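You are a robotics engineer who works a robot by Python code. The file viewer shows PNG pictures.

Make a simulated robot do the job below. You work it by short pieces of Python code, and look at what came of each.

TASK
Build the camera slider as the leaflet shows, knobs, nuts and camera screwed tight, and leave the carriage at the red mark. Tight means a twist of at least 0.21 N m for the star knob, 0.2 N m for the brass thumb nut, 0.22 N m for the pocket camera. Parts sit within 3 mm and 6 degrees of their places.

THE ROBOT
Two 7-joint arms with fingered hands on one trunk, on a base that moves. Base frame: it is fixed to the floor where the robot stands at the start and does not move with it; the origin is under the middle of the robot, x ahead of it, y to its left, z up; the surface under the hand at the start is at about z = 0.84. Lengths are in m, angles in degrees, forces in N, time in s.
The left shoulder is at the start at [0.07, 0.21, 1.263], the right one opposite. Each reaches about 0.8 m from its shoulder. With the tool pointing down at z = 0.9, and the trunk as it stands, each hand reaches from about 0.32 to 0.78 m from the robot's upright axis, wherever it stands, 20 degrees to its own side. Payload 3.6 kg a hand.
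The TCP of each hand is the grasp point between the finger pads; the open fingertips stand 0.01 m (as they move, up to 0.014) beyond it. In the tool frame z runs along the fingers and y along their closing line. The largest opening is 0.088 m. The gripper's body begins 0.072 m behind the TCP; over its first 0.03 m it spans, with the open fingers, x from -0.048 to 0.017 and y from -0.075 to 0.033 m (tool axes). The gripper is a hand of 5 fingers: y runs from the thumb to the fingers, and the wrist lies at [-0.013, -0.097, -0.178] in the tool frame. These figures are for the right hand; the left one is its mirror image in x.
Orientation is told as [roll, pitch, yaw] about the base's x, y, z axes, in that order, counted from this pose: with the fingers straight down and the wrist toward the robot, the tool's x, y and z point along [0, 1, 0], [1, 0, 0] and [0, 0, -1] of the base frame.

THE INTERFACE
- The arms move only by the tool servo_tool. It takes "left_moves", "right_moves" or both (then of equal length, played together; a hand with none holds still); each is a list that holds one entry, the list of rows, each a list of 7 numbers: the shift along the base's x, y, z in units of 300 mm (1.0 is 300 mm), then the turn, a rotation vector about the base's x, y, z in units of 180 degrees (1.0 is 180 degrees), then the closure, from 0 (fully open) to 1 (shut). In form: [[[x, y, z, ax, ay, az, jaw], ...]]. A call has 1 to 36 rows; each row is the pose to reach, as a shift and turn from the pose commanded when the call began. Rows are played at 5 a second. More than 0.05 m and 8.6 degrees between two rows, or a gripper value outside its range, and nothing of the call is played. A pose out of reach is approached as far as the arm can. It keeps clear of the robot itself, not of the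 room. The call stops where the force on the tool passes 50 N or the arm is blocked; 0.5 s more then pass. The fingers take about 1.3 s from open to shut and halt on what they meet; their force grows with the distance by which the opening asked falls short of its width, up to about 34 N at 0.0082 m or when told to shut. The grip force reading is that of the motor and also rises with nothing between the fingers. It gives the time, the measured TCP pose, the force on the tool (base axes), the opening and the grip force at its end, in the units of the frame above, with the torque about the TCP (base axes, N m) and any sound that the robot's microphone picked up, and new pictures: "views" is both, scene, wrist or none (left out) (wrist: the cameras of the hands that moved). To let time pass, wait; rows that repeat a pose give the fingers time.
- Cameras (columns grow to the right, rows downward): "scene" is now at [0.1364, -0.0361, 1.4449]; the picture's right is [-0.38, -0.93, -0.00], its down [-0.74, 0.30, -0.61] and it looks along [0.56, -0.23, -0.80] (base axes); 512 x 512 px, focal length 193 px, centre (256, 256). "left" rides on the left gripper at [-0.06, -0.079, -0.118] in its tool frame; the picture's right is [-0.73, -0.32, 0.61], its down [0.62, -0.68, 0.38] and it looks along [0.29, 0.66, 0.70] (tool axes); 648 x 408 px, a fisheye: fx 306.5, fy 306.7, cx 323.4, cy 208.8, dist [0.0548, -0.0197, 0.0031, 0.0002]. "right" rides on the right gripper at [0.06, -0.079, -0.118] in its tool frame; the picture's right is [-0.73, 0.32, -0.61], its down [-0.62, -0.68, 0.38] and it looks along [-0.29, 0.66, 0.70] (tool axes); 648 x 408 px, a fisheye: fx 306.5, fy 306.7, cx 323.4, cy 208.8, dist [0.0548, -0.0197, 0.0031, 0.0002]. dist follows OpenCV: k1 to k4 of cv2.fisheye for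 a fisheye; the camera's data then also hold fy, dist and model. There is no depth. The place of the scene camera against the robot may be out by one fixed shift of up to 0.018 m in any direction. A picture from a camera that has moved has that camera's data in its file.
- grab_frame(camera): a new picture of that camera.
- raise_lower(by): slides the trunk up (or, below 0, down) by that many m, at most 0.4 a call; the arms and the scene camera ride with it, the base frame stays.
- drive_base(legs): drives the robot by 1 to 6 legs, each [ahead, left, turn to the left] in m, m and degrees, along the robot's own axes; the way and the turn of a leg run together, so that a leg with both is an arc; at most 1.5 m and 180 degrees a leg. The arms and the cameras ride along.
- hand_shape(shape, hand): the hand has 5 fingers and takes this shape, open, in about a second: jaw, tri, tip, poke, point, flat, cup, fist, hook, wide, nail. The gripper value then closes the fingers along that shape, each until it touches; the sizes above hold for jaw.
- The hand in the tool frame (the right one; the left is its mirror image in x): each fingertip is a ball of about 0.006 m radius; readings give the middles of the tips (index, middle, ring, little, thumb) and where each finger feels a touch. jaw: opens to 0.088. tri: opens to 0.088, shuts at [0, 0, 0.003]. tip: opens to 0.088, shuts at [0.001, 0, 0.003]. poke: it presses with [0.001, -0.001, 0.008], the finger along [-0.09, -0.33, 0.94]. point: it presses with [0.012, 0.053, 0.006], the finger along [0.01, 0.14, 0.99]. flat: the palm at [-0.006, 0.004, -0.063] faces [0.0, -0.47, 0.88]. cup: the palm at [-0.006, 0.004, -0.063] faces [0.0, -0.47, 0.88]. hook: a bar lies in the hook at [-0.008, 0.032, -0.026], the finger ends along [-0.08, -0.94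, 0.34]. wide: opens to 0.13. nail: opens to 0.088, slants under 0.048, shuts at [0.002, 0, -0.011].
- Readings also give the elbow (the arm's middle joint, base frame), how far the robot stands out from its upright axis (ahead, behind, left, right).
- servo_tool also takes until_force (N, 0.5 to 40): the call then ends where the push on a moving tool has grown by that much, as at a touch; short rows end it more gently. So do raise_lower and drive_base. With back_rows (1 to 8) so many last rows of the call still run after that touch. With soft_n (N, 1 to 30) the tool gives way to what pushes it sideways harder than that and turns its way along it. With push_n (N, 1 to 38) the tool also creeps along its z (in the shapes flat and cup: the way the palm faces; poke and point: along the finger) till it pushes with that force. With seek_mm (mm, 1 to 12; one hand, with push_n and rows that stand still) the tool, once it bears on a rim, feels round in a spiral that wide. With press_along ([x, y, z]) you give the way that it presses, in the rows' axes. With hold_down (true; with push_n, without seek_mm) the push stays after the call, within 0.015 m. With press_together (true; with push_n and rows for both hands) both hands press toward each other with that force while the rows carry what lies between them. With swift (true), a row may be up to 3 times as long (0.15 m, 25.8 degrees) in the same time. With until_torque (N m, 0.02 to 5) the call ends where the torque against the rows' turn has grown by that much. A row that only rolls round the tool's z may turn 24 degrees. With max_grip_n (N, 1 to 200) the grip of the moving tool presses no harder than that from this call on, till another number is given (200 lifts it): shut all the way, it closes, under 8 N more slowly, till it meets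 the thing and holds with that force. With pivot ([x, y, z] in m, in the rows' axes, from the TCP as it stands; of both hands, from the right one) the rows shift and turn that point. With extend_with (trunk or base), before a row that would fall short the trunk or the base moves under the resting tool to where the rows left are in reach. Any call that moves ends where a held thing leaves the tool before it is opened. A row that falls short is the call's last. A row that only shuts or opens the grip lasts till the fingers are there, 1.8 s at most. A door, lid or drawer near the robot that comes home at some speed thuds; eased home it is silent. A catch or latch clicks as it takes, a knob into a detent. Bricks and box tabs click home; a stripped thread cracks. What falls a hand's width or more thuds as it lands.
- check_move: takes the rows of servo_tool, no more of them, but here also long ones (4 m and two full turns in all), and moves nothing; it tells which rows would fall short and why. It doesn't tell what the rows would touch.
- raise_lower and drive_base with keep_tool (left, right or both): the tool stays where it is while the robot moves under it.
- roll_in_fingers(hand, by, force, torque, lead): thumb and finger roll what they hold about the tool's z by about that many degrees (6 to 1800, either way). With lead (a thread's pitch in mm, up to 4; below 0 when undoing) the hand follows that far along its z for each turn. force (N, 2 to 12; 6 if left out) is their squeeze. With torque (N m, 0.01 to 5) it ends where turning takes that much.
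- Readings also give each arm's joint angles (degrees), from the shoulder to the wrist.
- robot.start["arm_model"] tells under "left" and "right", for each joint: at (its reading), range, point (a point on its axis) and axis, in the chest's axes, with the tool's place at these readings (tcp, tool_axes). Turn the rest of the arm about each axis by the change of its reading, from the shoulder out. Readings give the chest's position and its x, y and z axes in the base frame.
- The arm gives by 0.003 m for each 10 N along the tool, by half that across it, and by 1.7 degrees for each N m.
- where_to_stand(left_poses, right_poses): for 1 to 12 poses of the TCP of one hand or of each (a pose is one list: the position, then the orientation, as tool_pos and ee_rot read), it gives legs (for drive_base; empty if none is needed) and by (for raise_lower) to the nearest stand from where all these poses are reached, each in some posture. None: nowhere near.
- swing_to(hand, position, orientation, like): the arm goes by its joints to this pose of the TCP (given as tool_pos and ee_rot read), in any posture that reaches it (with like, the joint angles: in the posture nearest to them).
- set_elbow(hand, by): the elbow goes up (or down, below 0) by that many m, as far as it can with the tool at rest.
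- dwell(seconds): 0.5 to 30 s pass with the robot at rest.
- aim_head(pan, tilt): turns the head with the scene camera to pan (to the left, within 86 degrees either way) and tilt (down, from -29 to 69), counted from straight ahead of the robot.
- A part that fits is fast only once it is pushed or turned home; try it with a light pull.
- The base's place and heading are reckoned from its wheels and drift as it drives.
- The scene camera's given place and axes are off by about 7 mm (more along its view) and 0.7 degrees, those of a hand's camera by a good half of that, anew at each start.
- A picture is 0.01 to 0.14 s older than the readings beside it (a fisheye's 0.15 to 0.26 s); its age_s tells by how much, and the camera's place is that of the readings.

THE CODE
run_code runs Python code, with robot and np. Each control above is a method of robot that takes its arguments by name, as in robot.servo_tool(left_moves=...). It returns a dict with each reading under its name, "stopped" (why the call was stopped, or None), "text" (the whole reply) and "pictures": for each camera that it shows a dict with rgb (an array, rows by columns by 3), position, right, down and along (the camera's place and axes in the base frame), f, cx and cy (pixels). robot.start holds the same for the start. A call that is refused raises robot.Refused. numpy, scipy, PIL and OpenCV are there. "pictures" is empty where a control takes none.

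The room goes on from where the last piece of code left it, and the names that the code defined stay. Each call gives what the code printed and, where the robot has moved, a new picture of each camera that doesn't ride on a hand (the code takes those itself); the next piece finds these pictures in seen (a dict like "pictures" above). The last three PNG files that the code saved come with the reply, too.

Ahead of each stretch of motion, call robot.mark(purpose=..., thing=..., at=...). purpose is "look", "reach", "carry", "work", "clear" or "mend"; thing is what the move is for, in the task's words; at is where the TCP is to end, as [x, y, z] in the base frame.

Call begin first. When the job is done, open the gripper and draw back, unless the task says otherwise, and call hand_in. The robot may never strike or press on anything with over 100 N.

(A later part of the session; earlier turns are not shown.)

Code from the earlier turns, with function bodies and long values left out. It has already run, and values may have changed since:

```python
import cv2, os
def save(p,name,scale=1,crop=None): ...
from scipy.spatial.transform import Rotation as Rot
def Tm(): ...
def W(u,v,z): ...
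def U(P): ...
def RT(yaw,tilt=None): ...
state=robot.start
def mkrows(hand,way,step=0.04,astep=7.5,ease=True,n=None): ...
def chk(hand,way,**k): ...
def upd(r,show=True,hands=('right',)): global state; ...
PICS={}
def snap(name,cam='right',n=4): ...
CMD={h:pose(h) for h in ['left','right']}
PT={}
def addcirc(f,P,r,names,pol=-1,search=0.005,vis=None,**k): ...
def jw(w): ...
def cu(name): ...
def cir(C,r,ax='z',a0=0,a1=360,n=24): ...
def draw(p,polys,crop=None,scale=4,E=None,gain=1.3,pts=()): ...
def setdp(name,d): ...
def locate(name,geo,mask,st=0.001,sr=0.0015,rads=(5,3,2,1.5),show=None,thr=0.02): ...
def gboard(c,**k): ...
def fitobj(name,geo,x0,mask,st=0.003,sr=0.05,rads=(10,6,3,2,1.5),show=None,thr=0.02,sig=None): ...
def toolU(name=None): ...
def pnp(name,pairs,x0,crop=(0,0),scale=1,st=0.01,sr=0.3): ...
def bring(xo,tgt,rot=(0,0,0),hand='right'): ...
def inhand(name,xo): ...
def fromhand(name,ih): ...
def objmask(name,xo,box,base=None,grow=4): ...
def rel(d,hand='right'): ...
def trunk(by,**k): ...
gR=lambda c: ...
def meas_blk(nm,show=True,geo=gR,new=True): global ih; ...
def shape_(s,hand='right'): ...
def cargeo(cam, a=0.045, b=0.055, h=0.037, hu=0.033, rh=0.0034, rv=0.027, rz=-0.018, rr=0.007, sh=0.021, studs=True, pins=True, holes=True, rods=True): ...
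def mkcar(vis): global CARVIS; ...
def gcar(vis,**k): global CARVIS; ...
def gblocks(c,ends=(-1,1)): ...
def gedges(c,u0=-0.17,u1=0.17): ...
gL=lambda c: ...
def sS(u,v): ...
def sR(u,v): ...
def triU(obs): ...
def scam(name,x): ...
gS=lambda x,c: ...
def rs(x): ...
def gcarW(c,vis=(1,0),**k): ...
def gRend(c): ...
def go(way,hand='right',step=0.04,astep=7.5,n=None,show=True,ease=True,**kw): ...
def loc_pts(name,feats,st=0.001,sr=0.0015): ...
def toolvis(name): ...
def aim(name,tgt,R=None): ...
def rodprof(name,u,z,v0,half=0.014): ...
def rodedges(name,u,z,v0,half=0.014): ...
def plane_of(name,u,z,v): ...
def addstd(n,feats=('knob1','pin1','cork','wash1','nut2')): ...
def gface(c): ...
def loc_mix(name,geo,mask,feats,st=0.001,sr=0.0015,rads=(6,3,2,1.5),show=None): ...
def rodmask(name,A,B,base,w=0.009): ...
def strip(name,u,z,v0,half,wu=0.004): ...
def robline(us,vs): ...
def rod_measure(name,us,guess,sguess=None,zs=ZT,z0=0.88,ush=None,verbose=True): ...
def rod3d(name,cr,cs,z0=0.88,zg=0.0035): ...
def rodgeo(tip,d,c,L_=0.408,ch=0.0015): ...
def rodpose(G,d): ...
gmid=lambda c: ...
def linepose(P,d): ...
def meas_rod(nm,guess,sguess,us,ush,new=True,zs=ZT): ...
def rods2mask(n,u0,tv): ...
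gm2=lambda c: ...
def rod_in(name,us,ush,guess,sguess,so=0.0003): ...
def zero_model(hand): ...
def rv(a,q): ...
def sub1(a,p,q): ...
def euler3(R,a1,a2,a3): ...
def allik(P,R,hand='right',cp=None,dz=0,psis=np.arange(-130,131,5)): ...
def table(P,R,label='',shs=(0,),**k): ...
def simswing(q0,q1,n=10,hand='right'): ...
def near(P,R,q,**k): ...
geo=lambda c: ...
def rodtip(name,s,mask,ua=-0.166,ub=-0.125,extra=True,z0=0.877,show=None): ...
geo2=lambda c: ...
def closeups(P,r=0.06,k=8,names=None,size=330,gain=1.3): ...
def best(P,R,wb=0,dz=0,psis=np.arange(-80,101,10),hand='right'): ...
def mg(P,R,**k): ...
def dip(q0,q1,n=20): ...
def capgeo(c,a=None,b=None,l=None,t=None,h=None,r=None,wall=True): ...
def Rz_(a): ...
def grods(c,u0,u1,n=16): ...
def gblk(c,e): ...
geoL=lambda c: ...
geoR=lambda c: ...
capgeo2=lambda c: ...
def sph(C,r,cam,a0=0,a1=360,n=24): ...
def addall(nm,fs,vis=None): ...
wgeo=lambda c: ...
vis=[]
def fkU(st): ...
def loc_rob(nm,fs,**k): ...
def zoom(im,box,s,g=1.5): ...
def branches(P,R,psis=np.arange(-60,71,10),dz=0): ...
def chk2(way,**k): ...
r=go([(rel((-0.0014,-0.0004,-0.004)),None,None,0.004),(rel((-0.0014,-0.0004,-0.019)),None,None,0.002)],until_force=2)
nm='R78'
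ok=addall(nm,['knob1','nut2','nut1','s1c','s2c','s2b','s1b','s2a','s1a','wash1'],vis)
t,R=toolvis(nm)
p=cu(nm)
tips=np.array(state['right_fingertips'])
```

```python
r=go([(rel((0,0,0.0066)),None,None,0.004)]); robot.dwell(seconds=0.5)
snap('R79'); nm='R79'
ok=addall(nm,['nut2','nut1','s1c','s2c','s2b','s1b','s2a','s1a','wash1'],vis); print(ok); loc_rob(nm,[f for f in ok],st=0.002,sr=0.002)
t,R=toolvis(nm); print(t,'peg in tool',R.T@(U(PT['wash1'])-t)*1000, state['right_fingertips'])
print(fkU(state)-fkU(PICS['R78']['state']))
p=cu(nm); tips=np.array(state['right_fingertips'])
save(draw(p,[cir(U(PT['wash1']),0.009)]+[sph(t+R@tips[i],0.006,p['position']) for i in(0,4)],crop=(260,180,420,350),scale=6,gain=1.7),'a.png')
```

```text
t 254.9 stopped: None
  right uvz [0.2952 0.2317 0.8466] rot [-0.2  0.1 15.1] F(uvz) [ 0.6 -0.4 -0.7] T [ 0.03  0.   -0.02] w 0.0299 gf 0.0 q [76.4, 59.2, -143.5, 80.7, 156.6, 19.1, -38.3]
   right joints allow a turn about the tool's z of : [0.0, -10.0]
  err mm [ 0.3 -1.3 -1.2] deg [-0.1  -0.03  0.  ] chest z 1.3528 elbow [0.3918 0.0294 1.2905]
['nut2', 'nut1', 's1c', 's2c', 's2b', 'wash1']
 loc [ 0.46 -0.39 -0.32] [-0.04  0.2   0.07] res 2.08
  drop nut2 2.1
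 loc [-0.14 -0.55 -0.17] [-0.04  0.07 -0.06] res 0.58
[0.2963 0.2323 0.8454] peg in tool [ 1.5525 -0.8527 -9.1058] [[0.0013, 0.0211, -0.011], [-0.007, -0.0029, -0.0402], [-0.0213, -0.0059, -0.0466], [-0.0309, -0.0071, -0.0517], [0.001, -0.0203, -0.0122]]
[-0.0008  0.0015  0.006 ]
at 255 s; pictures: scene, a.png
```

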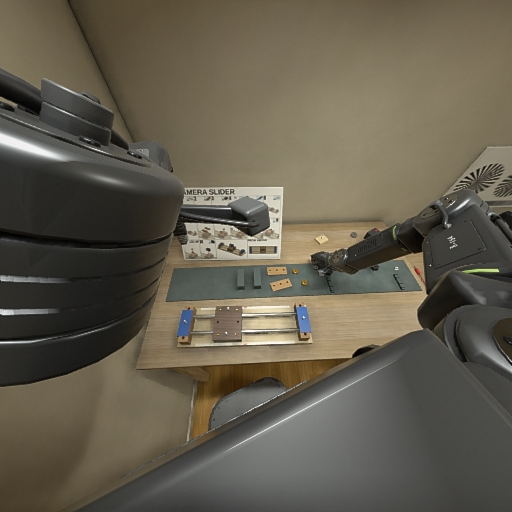

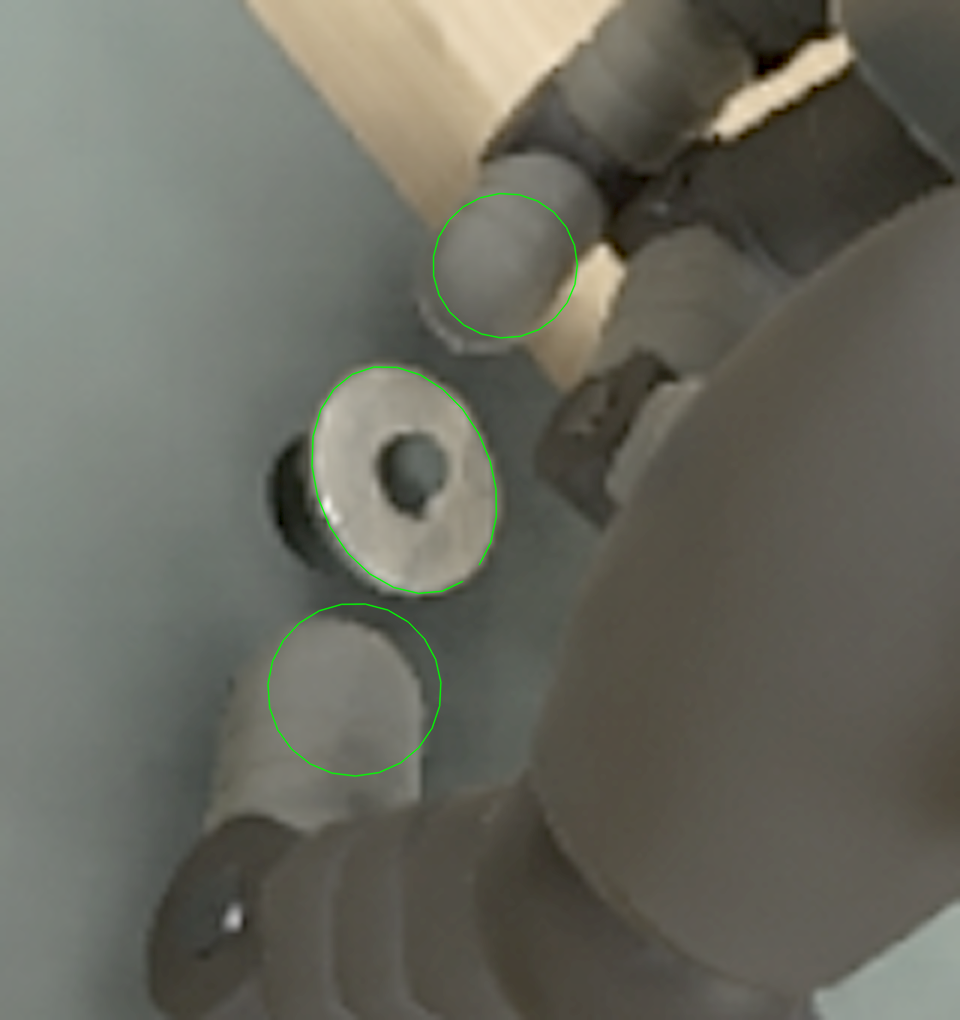

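```python
r=go([(rel((0,0,0.0011)),None,None,0.004)],show=False)
r=go([(None,None,1.0)],max_grip_n=4); robot.dwell(seconds=0.5)
snap('R80'); nm='R80'
ok=addall(nm,['nut2','nut1','s1c','s2c','s2b','s1b','s2a','s1a','knob1'],vis); print(ok); loc_rob(nm,[f for f in ok],st=0.002,sr=0.002)
t,R=toolvis(nm); print(t,'peg in tool',R.T@(U(PT['wash1'])-t)*1000, state['right_fingertips'])
p=cu(nm); tips=np.array(state['right_fingertips'])
save(np.hstack([draw(p,[cir(U(PT['wash1']),0.009)],crop=(285,215,375,315),scale=9,gain=1.7),draw(p,[np.zeros((2,3))],crop=(285,215,375,315),scale=9,gain=1.7)]),'a.png')
```

```text
t 257.8 stopped: None
  right uvz [0.2949 0.234  0.8484] rot [-0.2 -0.  15. ] F(uvz) [-0.6  1.6  1.7] T [-0.01  0.02 -0.01] w 0.0129 gf 4.0 q [76.9, 59.3, -143.9, 80.9, 156.9, 19.0, -38.6]
   left_mean force : [0.19, 0.02, -0.18]
   right_mean force : [0.36, -0.18, 0.71]
   right_touch : [[0.0001, 0.0059, -0.006], None, None, None, [0.0001, -0.0086, -0.0062]]
   right joints allow a turn about the tool's z of : [0.0, -10.0]
  err mm [-0.   0.9 -0.5] deg [-0.   0.  -0.1] chest z 1.3528 elbow [0.395  0.0328 1.2914]
['nut2', 'nut1', 's1c', 's2c', 's2b', 'knob1']
 loc [ 0.55 -1.14 -0.65] [-0.08 -0.06 -0.04] res 2.35
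  drop nut2 2.39
 loc [ 0.57 -1.44 -0.59] [-0.05 -0.06 -0.08] res 0.65
  drop s1c 0.86
 loc [ 0.78 -1.6  -0.62] [-0.01 -0.03 -0.01] res 0.39
[0.2971 0.2327 0.8481] peg in tool [ 2.4168 -1.0802 -6.4079] [[0.0027, 0.0104, -0.0107], [-0.0079, -0.0024, -0.0429], [-0.021, -0.0058, -0.049], [-0.0304, -0.0071, -0.054], [0.0018, -0.0136, -0.0121]]
at 258 s; pictures: scene, a.png
```

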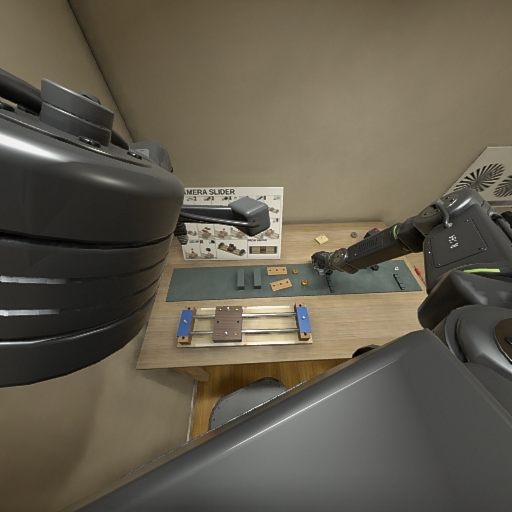

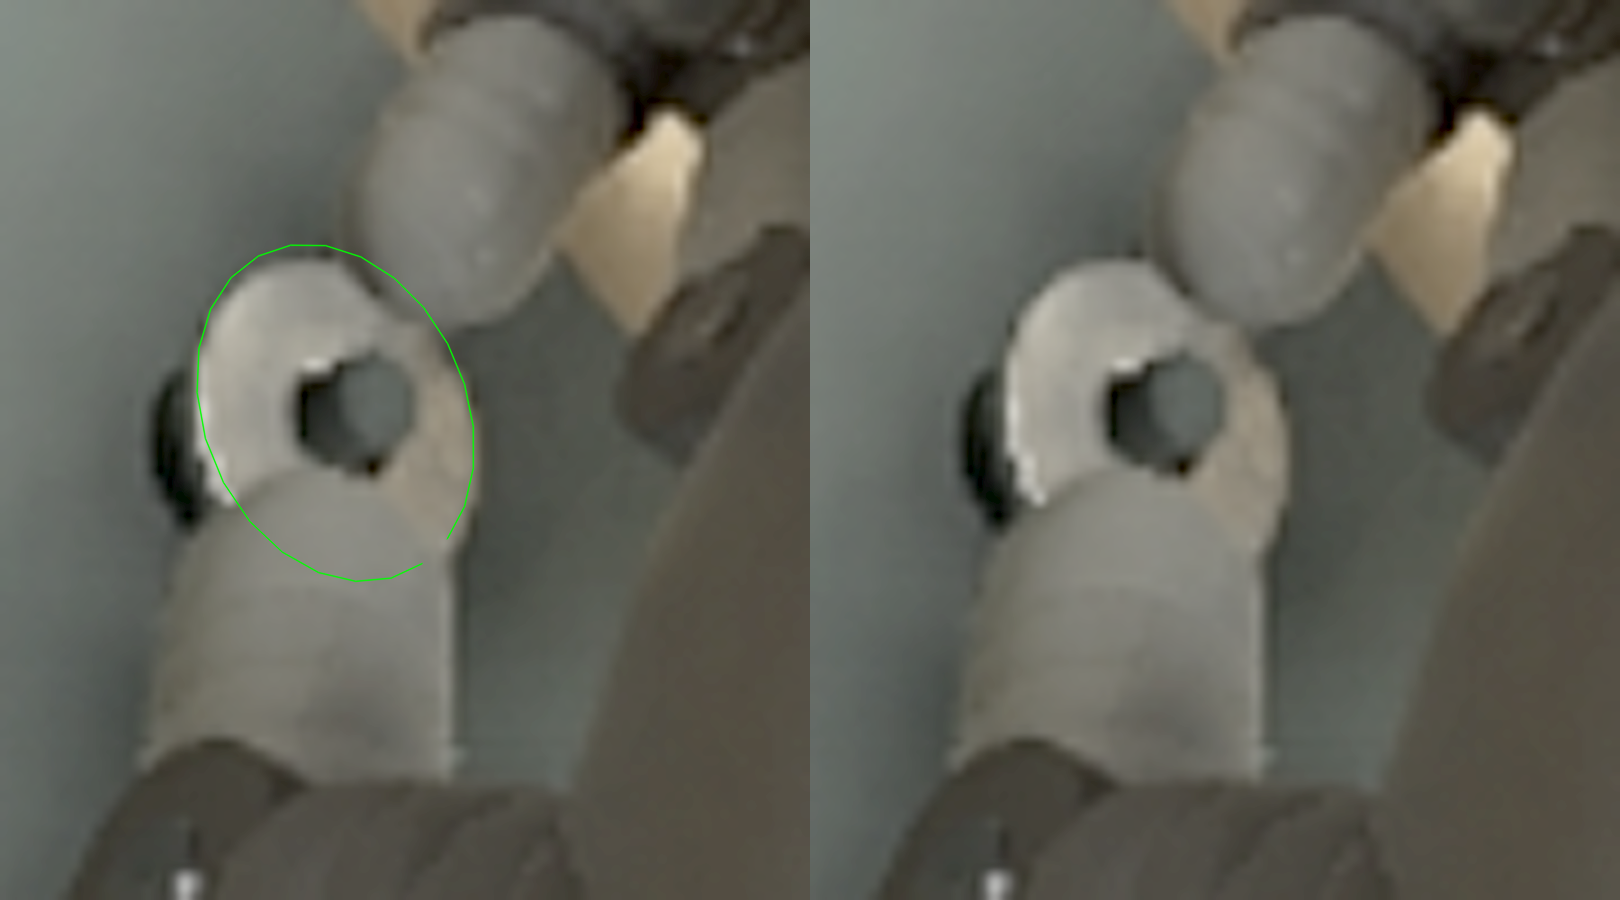

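```python
robot.mark(purpose='carry',thing='washer for the left stud',at=[float(x) for x in W(-0.19,0,0.905)])
r=go([(rel((0,0,0.004)),None,None,0.002)]); snap('R81a'); r=robot.dwell(seconds=1.0); upd(r); snap('R81')
print(r['right_fingertips'])
save(np.hstack([draw(cu(n),[np.zeros((2,3))],crop=(295,225,365,295),scale=8,gain=1.5) for n in('R80','R81a','R81')]),'a.png')
```

```text
t 259.3 stopped: None
  right uvz [0.295  0.2324 0.8517] rot [-0.2  0.1 15. ] F(uvz) [ 0.7  2.2 -0.7] T [-0.05 -0.05  0.02] w 0.0119 gf 3.6 q [78.1, 59.7, -144.8, 81.9, 157.6, 19.2, -39.2]
   right_touch : [[-0.0014, 0.008, -0.0048], None, None, None, [-0.0008, -0.0089, -0.0062]]
   right joints allow a turn about the tool's z of : [0.0, -10.0]
  err mm [ 0.1 -0.6 -1.2] deg [-0.1  -0.03 -0.1 ] chest z 1.3547 elbow [0.396  0.03   1.2987]
t 260.3 stopped: None
  right uvz [0.295  0.2325 0.8517] rot [-0.2  0.1 15. ] F(uvz) [ 0.5  2.9 -0.5] T [-0.02  0.02  0.01] w 0.0117 gf 4.2 q [78.1, 59.7, -144.8, 81.9, 157.6, 19.2, -39.2]
   left_mean force : [0.0, -0.26, 0.04]
   right_mean force : [2.18, -1.11, -0.88]
   right_touch : [[-0.0015, 0.0083, -0.005], None, None, None, [-0.0007, -0.009, -0.0069]]
[[0.0018, 0.0109, -0.0106], [-0.007, -0.0027, -0.0463], [-0.022, -0.0037, -0.0531], [-0.0309, -0.0065, -0.0571], [0.0018, -0.0127, -0.0115]]
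at 260 s; pictures: scene, a.png
```

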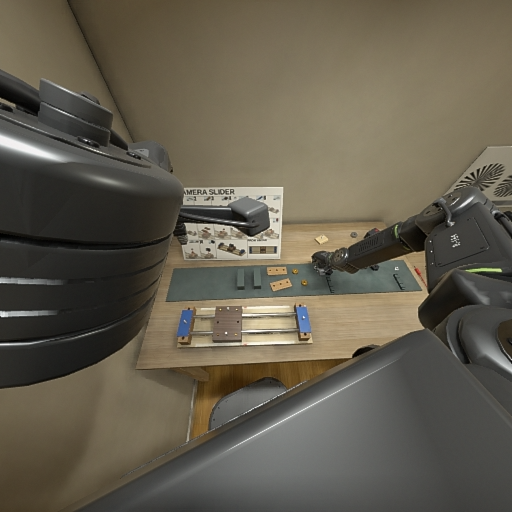

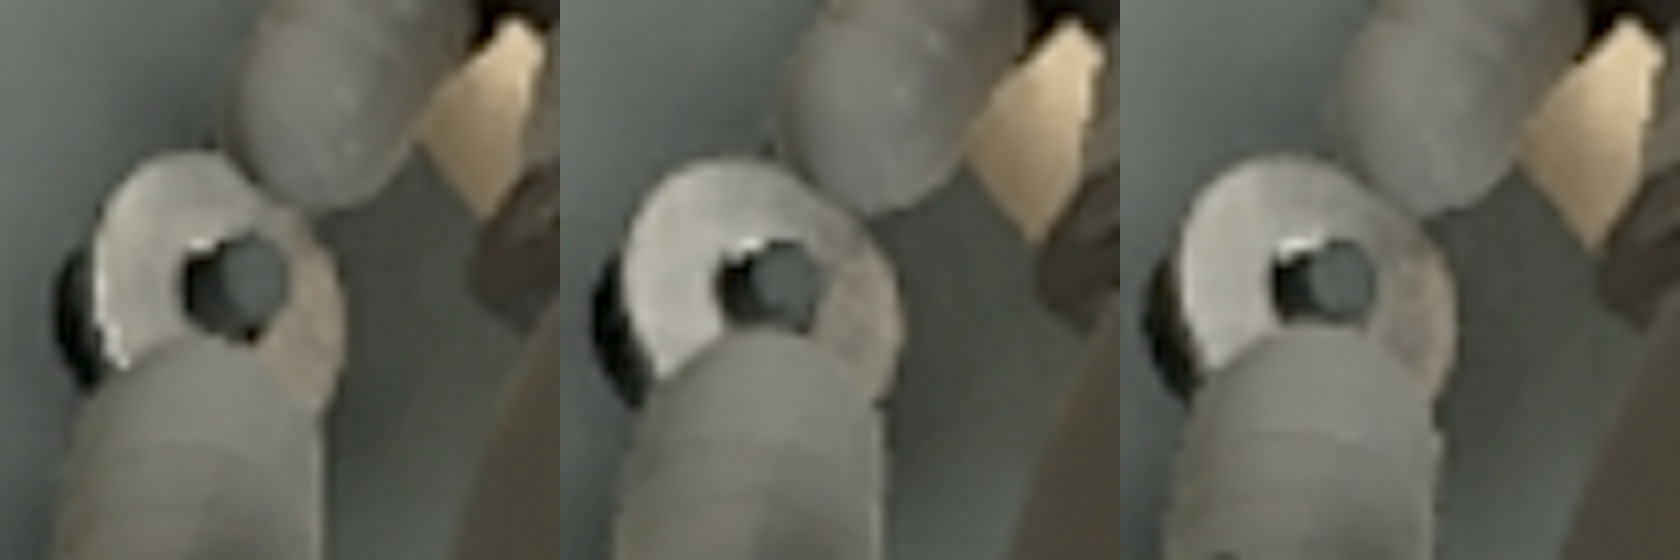

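```python
nm='R81'
ok=addall(nm,['nut1','s1c','s2c','s2b','s1b','s2a','s1a','knob1'],vis); addcirc('nut2',PT['nut2'],0.0033,[nm],search=0.003); ok.append('nut2'); loc_rob(nm,ok,st=0.002,sr=0.002)
t,R=toolvis(nm); print(t,'peg in tool',R.T@(U(PT['wash1'])-t)*1000)
MN=np.zeros((408,648),np.uint8); cv2.fillPoly(MN,[np.array([(300,275),(308,268),(318,264),(326,267),(334,275),(340,330),(290,330)]),np.array([(319,243),(328,251),(335,252),(360,240),(360,200),(320,200)])],1)
xw=fitobj(nm,wgeo,np.r_[U(PT['wash1'])+[0,0,0.001],0.1,0,0],MN,sig=[0.002]*3+[0.5,0.5,0.001],rads=(4,3,2,1.5),show='b.png'); print(R.T@(xw[:3]-t)*1000, R.T@Rot.from_rotvec(xw[3:]).as_matrix()[:,2])
```

```text
loc [-0.72  0.07 -0.67] [-0.06 -0.08 -0.08] res 0.93
  drop nut2 0.96
 loc [-0.41 -0.11 -0.66] [-0.04 -0.02 -0.05] res 0.58
  drop s1c 0.8
 loc [-0.2  -0.27 -0.7 ] [-0.   -0.    0.01] res 0.38
[0.2973 0.2323 0.8513] peg in tool [ 2.5797 -0.5783 -3.1836]
fit n 39 med|e| 0.18 inl 0.92
 obj mm [295.39 230.45 855.63] deg [  2.9  -12.37  -0.  ] sd [0.3  0.91 1.08] [1.71 2.02 0.06]
[ 2.3432 -1.2717 -4.3427] [ 0.2168  0.0057 -0.9762]
at 260 s; pictures: b.png
```

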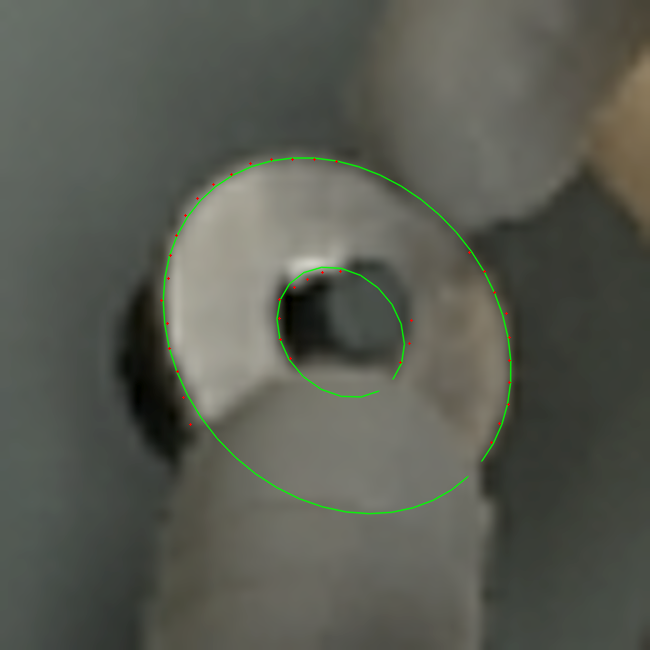

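```python
pos=rel((-0.0024,0.001,-0.0056))
robot.mark(purpose='mend',thing='washer on the peg',at=[float(x) for x in pos])
r=go([(None,None,jw(0.026))],show=False)
r=go([(pos,None,None,0.004)]); robot.dwell(seconds=0.8)
def locW(nm):
    ok=addall(nm,['nut1','s1c','s2c','s2b','s1b','s2a','s1a','knob1'],[]); addcirc('nut2',PT['nut2'],0.0033,[nm],search=0.003); ok.append('nut2'); loc_rob(nm,ok,st=0.002,sr=0.002)
    t,R=toolvis(nm); print(t,'peg in tool',R.T@(U(PT['wash1'])-t)*1000,'fk',fkU(state)); return t,R
snap('R82'); t,R=locW('R82'); print(fkU(PICS['R80']['state']),fkU(PICS['R81']['state']))
xw=fitobj('R82',lambda c:wgeo(c)[:1],np.r_[U(PT['wash1']),0,0,0],None,sig=[0.002,0.002,0.0001]+[0.01,0.01,0.001],rads=(4,3,2,1.5)); print(R.T@(xw[:3]-t)*1000)
p=cu('R82'); save(draw(p,[cir(U(PT['wash1']),0.009)],crop=(285,205,385,315),scale=9,gain=1.7),'a.png')
```

```text
t 262.9 stopped: None
  right uvz [0.2937 0.232  0.847 ] rot [-0.3  0.1 15.1] F(uvz) [-0.2 -0.3  0.5] T [0.02 0.05 0.02] w 0.027 gf 0.1 q [76.6, 58.9, -143.8, 80.8, 157.0, 19.2, -38.4]
   right joints allow a turn about the tool's z of : [0.0, -10.0]
  err mm [ 1.2 -2.  -0.3] deg [-0.07 -0.12  0.  ] chest z 1.3539 elbow [0.3973 0.0291 1.2881]
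 loc [-0.91 -1.29  0.25] [-0.07 -0.08 -0.01] res 0.98
  drop nut2 1.1
 loc [-0.69 -1.53  0.3 ] [-0.05 -0.04 -0.01] res 0.63
  drop s1c 0.8
 loc [-0.48 -1.69  0.27] [-0.01 -0.01  0.05] res 0.23
[0.2948 0.232  0.8464] peg in tool [ 0.0239 -0.9925 -8.0824] fk [0.2926 0.2308 0.849 ]
[0.2957 0.2323 0.8494] [0.295  0.2318 0.8548]
fit n 47 med|e| 0.25 inl 0.94
 obj mm [295.38 230.27 854.51] deg [ 0.86 -0.19 -0.  ] sd [0.07 0.12 0.1 ] [0.45 0.49 0.06]
[-0.1539 -1.8623 -8.1177]
at 264 s; pictures: scene, a.png
```

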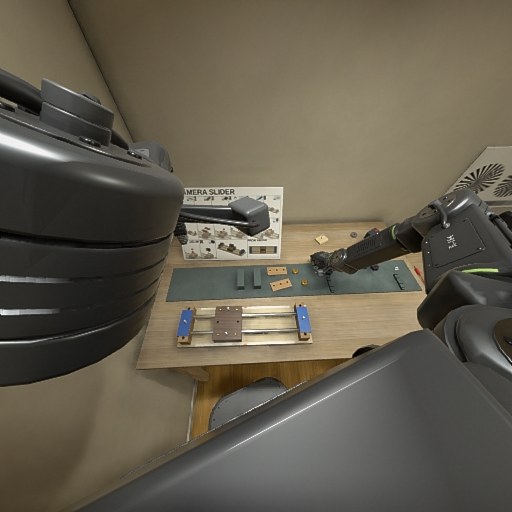

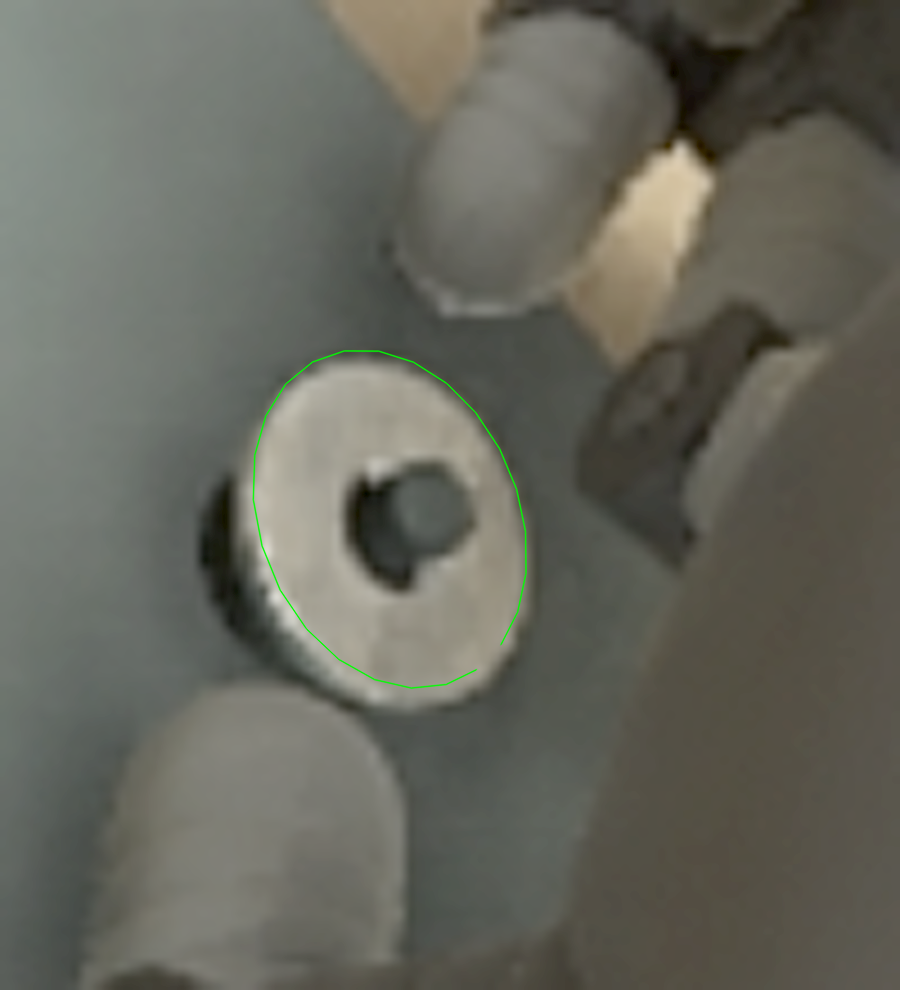

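```python
r=go([(rel((-0.0004,0.0012,-0.0002)),None,None,0.004)],show=False)
r=go([(None,None,1.0)],max_grip_n=3); r=robot.dwell(seconds=0.5); upd(r)
snap('R83'); t,R=locW('R83'); print(state['right_fingertips'])
xw=fitobj('R83',wgeo,np.r_[U(PT['wash1']),0,0,0],MN,sig=[0.001]*3+[0.3,0.3,0.001],rads=(4,3,2,1.5),show='b.png'); print(R.T@(xw[:3]-t)*1000, R.T@Rot.from_rotvec(xw[3:]).as_matrix()[:,2])
p=cu('R83'); save(draw(p,[np.zeros((2,3))],crop=(285,205,385,315),scale=9,gain=1.7),'a.png')
```

```text
t 266.0 stopped: None
  right uvz [0.2915 0.2339 0.8466] rot [-0.2  0.  14.9] F(uvz) [-0.9  1.2  1.9] T [ 0.02 -0.02 -0.02] w 0.0108 gf 2.8 q [76.6, 58.7, -143.8, 80.5, 157.2, 19.1, -38.4]
   left_mean force : [-0.08, -0.03, 0.3]
   right_mean force : [0.26, -0.24, 0.43]
   right_touch : [[0.0028, 0.0063, -0.009], None, None, None, [0.0024, -0.0114, -0.0096]]
   right joints allow a turn about the tool's z of : [0.0, -10.0]
  err mm [-0.6 -1.4 -0.5] deg [-0.   0.  -0.2] chest z 1.3539 elbow [0.3941 0.0337 1.2884]
t 266.5 stopped: None
  right uvz [0.2916 0.2338 0.8467] rot [-0.2  0.1 14.9] F(uvz) [0.6 0.4 2.5] T [ 0.   -0.03 -0.01] w 0.0108 gf 3.5 q [76.6, 58.7, -143.8, 80.5, 157.2, 19.1, -38.4]
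   left_mean force : [0.15, -0.1, -0.3]
   right_mean force : [0.15, -0.35, 2.24]
   right_touch : [[0.0028, 0.0062, -0.0093], None, None, None, [0.0026, -0.0111, -0.0082]]
 loc [ 0.45 -0.92  0.04] [-0.05 -0.08 -0.03] res 0.91
  drop nut2 0.98
 loc [ 0.68 -1.12  0.09] [-0.04 -0.04 -0.02] res 0.53
[0.2943 0.2334 0.8468] peg in tool [-0.0746 -2.4614 -7.6168] fk [0.2925 0.2321 0.8492]
[[0.0028, 0.0101, -0.0102], [-0.0071, -0.0031, -0.0449], [-0.0211, -0.0048, -0.0508], [-0.0306, -0.0064, -0.0552], [0.0021, -0.0149, -0.011]]
fit n 36 med|e| 0.16 inl 0.97
 obj mm [295.27 230.43 854.3 ] deg [ 0.19 -0.94 -0.  ] sd [0.23 0.59 0.67] [1.48 1.36 0.06]
[-0.1842 -3.1456 -7.4401] [ 0.0123 -0.0023 -0.9999]
at 267 s; pictures: scene, b.png, a.png
```

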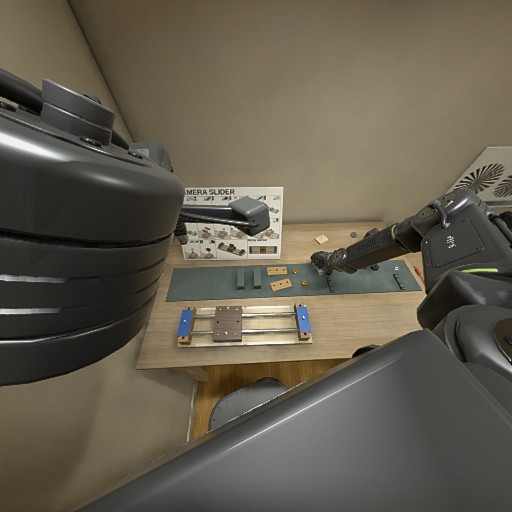

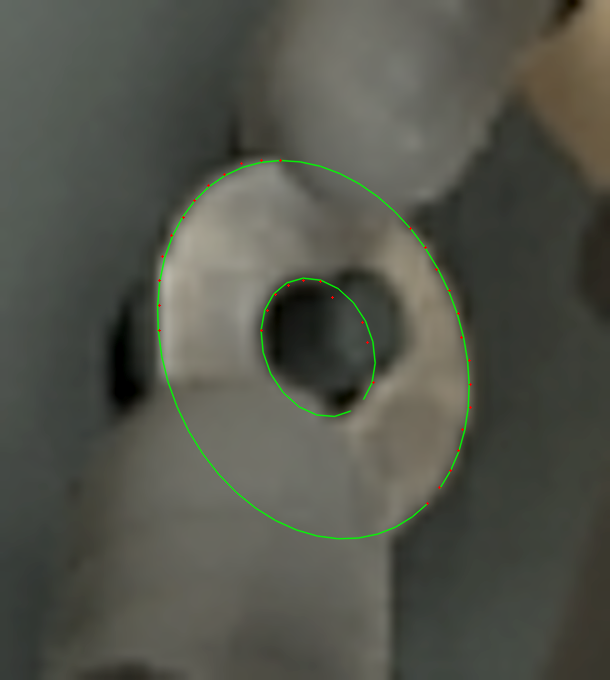

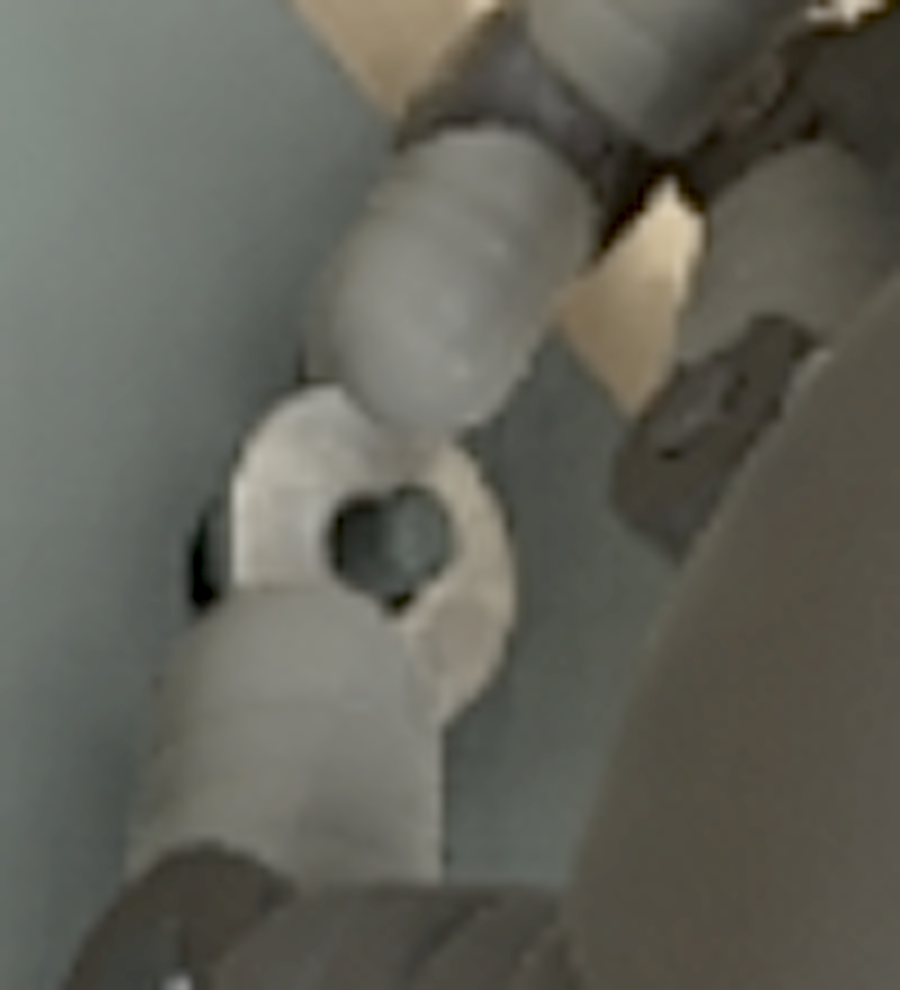

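```python
robot.mark(purpose='carry',thing='washer for the left stud',at=[float(x) for x in W(-0.19,0,0.905)])
r=go([(rel((0,0,0.0045)),None,None,0.0025)]); snap('R84a'); r=robot.dwell(seconds=0.8); upd(r); snap('R84')
print(r['right_fingertips']); t,R=locW('R84')
xw=fitobj('R84',wgeo,np.r_[U(PT['wash1'])+[0,0,0.002],0,0,0],MN,sig=[0.002]*3+[0.3,0.3,0.001],rads=(6,4,3,2,1.5),show='b.png'); print(R.T@(xw[:3]-t)*1000, R.T@Rot.from_rotvec(xw[3:]).as_matrix()[:,2])
save(np.hstack([draw(cu(n),[np.zeros((2,3))],crop=(295,225,365,295),scale=8,gain=1.5) for n in('R83','R84a','R84')]),'a.png')
```

```text
t 267.4 stopped: None
  right uvz [0.2931 0.234  0.8514] rot [-0.2  0.  14.9] F(uvz) [-0.2 -1.   0.9] T [-0.02 -0.01  0.04] w 0.0096 gf 2.9 q [77.8, 58.9, -144.6, 81.2, 157.9, 19.1, -39.0]
   right_touch : [[0.0014, 0.0065, -0.0057], None, None, None, [0.0019, -0.0112, -0.0061]]
   right joints allow a turn about the tool's z of : [0.0, -10.0]
  err mm [ 1.  -1.2 -0.2] deg [-0.   0.  -0.2] chest z 1.3539 elbow [0.3929 0.0311 1.2972]
t 268.2 stopped: None
  right uvz [0.293  0.234  0.8513] rot [-0.3  0.  15.1] F(uvz) [ 0.8 -0.4  0.8] T [0.01 0.   0.  ] w 0.0096 gf 3.0 q [77.7, 58.9, -144.6, 81.2, 157.9, 19.1, -39.0]
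   left_mean force : [0.17, 0.33, -0.22]
   right_mean force : [-0.02, 0.13, -0.02]
   right_touch : [[0.0023, 0.0061, -0.0055], None, None, None, [0.0016, -0.0109, -0.0055]]
[[0.0026, 0.0087, -0.0096], [-0.0071, -0.0031, -0.0449], [-0.0211, -0.0048, -0.0508], [-0.0306, -0.0064, -0.0552], [0.0021, -0.0149, -0.011]]
 loc [-1.14 -0.21  0.1 ] [-0.05 -0.05 -0.07] res 0.97
  drop nut2 1.04
 loc [-0.89 -0.47  0.18] [-0.03 -0.01 -0.08] res 0.63
  drop s1c 0.78
 loc [-0.68 -0.62  0.16] [ 0.    0.02 -0.02] res 0.36
[0.2943 0.2342 0.8502] peg in tool [ 0.1249 -3.211  -4.259 ] fk [0.2921 0.2325 0.8524]
fit n 36 med|e| 0.15 inl 0.83
 obj mm [295.03 230.27 856.09] deg [ 1.85 -2.86  0.  ] sd [0.37 1.05 1.21] [1.79 1.65 0.06]
[ 0.2757 -3.9881 -5.8784] [ 0.0524 -0.0199 -0.9984]
at 268 s; pictures: scene, b.png, a.png
```

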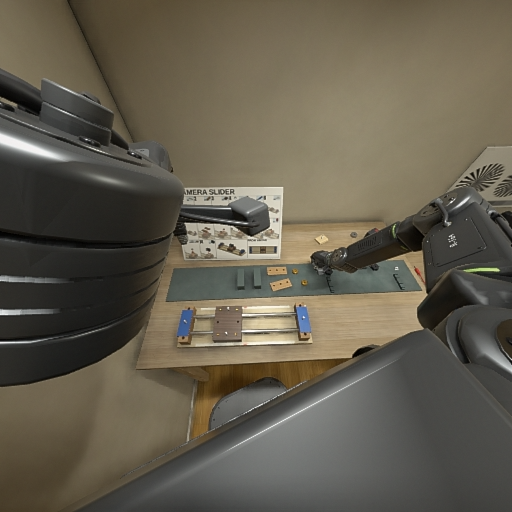

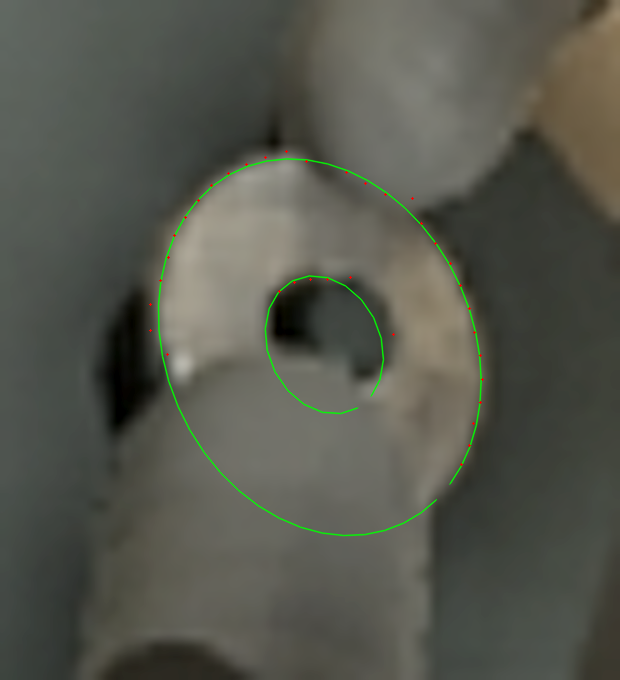

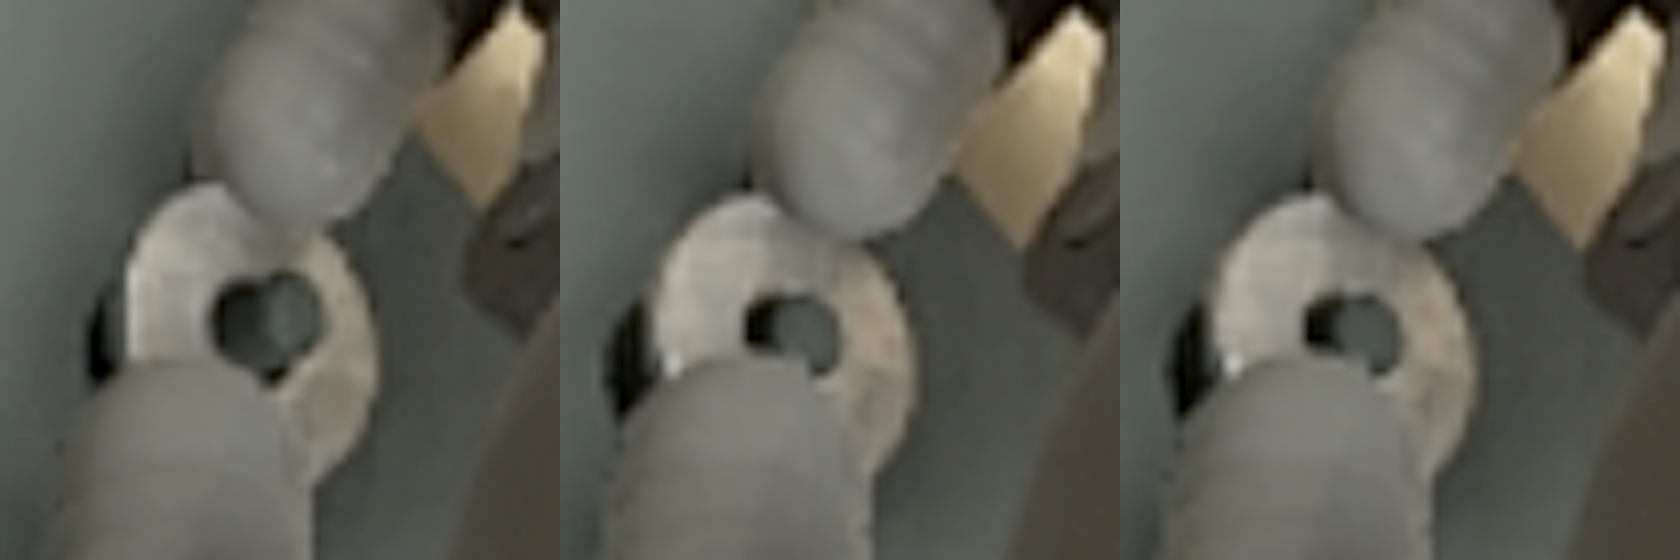

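```python
way=[(rel((0,0,0.007)),None,None,0.0035),(rel((-0.003,-0.006,0.022)),RT(35),None),(rel((-0.015,-0.025,0.04)),RT(58),None)]
r=chk2(way)
if 'every row is in reach' in r['text']:
    r=go(way); snap('R85'); print(r['right_fingertips'])
    save(np.hstack([draw(cu(n),[np.zeros((2,3))],crop=(295,225,365,295),scale=10,gain=1.5) for n in('R84','R85')]),'a.png')
```

```text
9 every row is in reach
t 270.9 stopped: None
  right uvz [0.277  0.2095 0.8904] rot [ 0.   0.  57.9] F(uvz) [-0.6 -0.2 -0.4] T [-0.01 -0.04 -0.02] w 0.0092 gf 2.8 q [44.6, 72.7, -87.5, 80.3, 132.5, -20.7, -70.5]
   right_touch : [[0.0007, 0.0065, -0.0062], None, None, None, [0.003, -0.0105, -0.006]]
   right joints allow a turn about the tool's z of : [10.0, -80.0]
  err mm [-0.1 -0.7 -1.2] deg [ 0.    0.   -0.14] chest z 1.3539 elbow [ 0.4533 -0.031   1.2648]
[[0.0026, 0.0087, -0.0096], [-0.0071, -0.0031, -0.0449], [-0.0211, -0.0048, -0.0508], [-0.0306, -0.0064, -0.0552], [0.0021, -0.0143, -0.0109]]
at 271 s; pictures: scene, a.png
```

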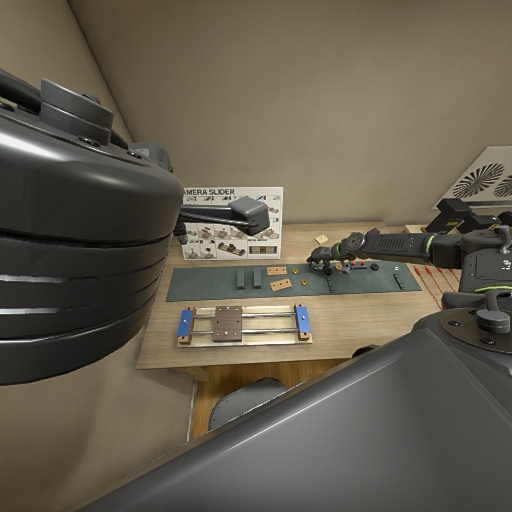

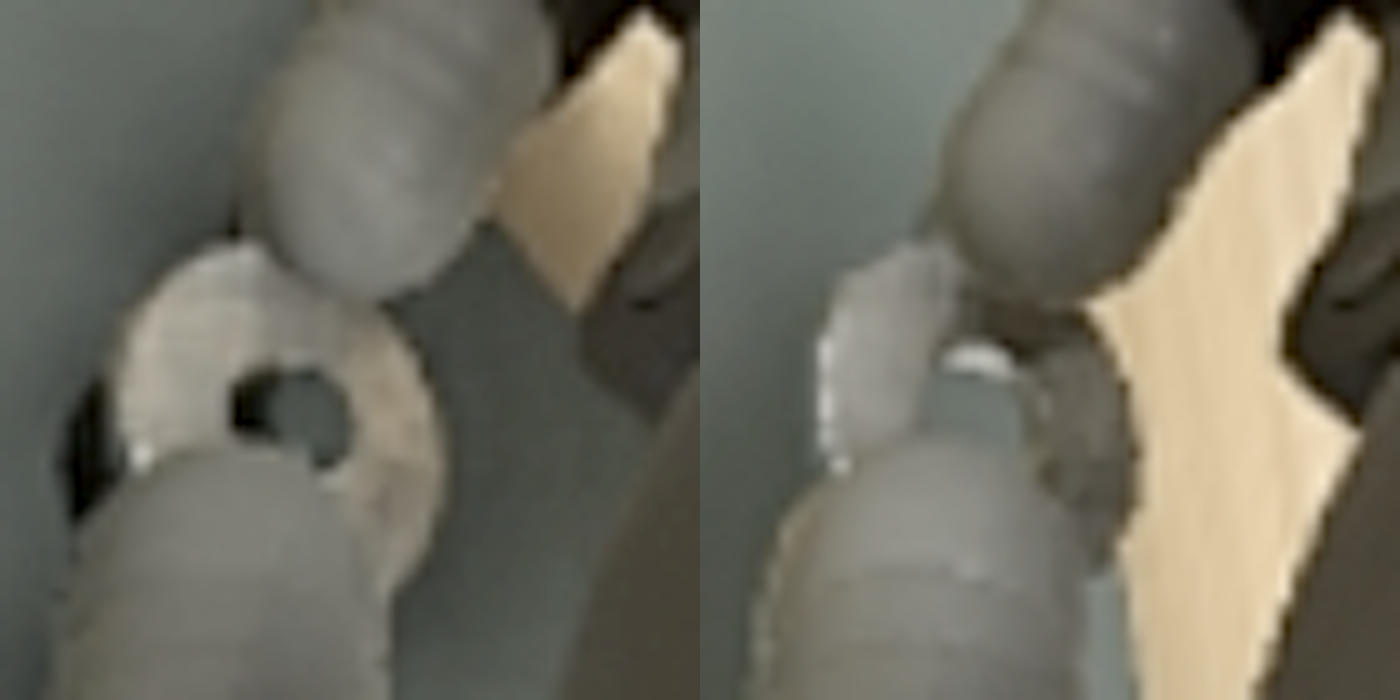

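```python
Rl=RT(80); WT=np.array([0.0003,-0.0039,-0.0059])
tg=np.array([-0.1897,0,0.928])-(Tm().T@Rl)@WT+[-0.001,-0.0005,0.001]
way=[(W(0.2,0.17,0.925),RT(62),None),(W(0.0,0.12,0.94),RT(72),None),(W(-0.17,0.025,0.937),Rl,None),(W(*tg),Rl,None,0.02)]
r=chk2(way)
if 'every row is in reach' in r['text']:
    r=go(way); robot.dwell(seconds=0.6); snap('R86'); print(r['right_fingertips'])
    save(PICS['R86'],'a.png',2); save(draw(cu('R86'),[np.zeros((2,3))],crop=(270,210,370,310),scale=9,gain=1.5),'b.png')
```

```text
16 every row is in reach
t 275.0 stopped: None
  right uvz [-0.1944 -0.0021  0.9226] rot [ 0.1 -0.1 79.9] F(uvz) [-0.9  0.4  0.8] T [ 0.01  0.05 -0.01] w 0.0081 gf 2.8 q [54.1, 16.6, -95.4, 94.7, 33.6, -45.9, 34.1]
   right_touch : [[0.0019, 0.0053, -0.006], None, None, None, [0.002, -0.0097, -0.0063]]
   right joints allow a turn about the tool's z of : [50.0, -30.0]
  err mm [ 0.1 -2.5 -0.5] deg [-0.08  0.12 -0.14] chest z 1.3544 elbow [0.1823 0.0382 1.1775]
[[0.0029, 0.0082, -0.0104], [-0.0071, -0.0031, -0.0449], [-0.0211, -0.0048, -0.0508], [-0.0312, -0.0057, -0.0552], [0.0024, -0.0134, -0.0114]]
at 276 s; pictures: scene, a.png, b.png
```

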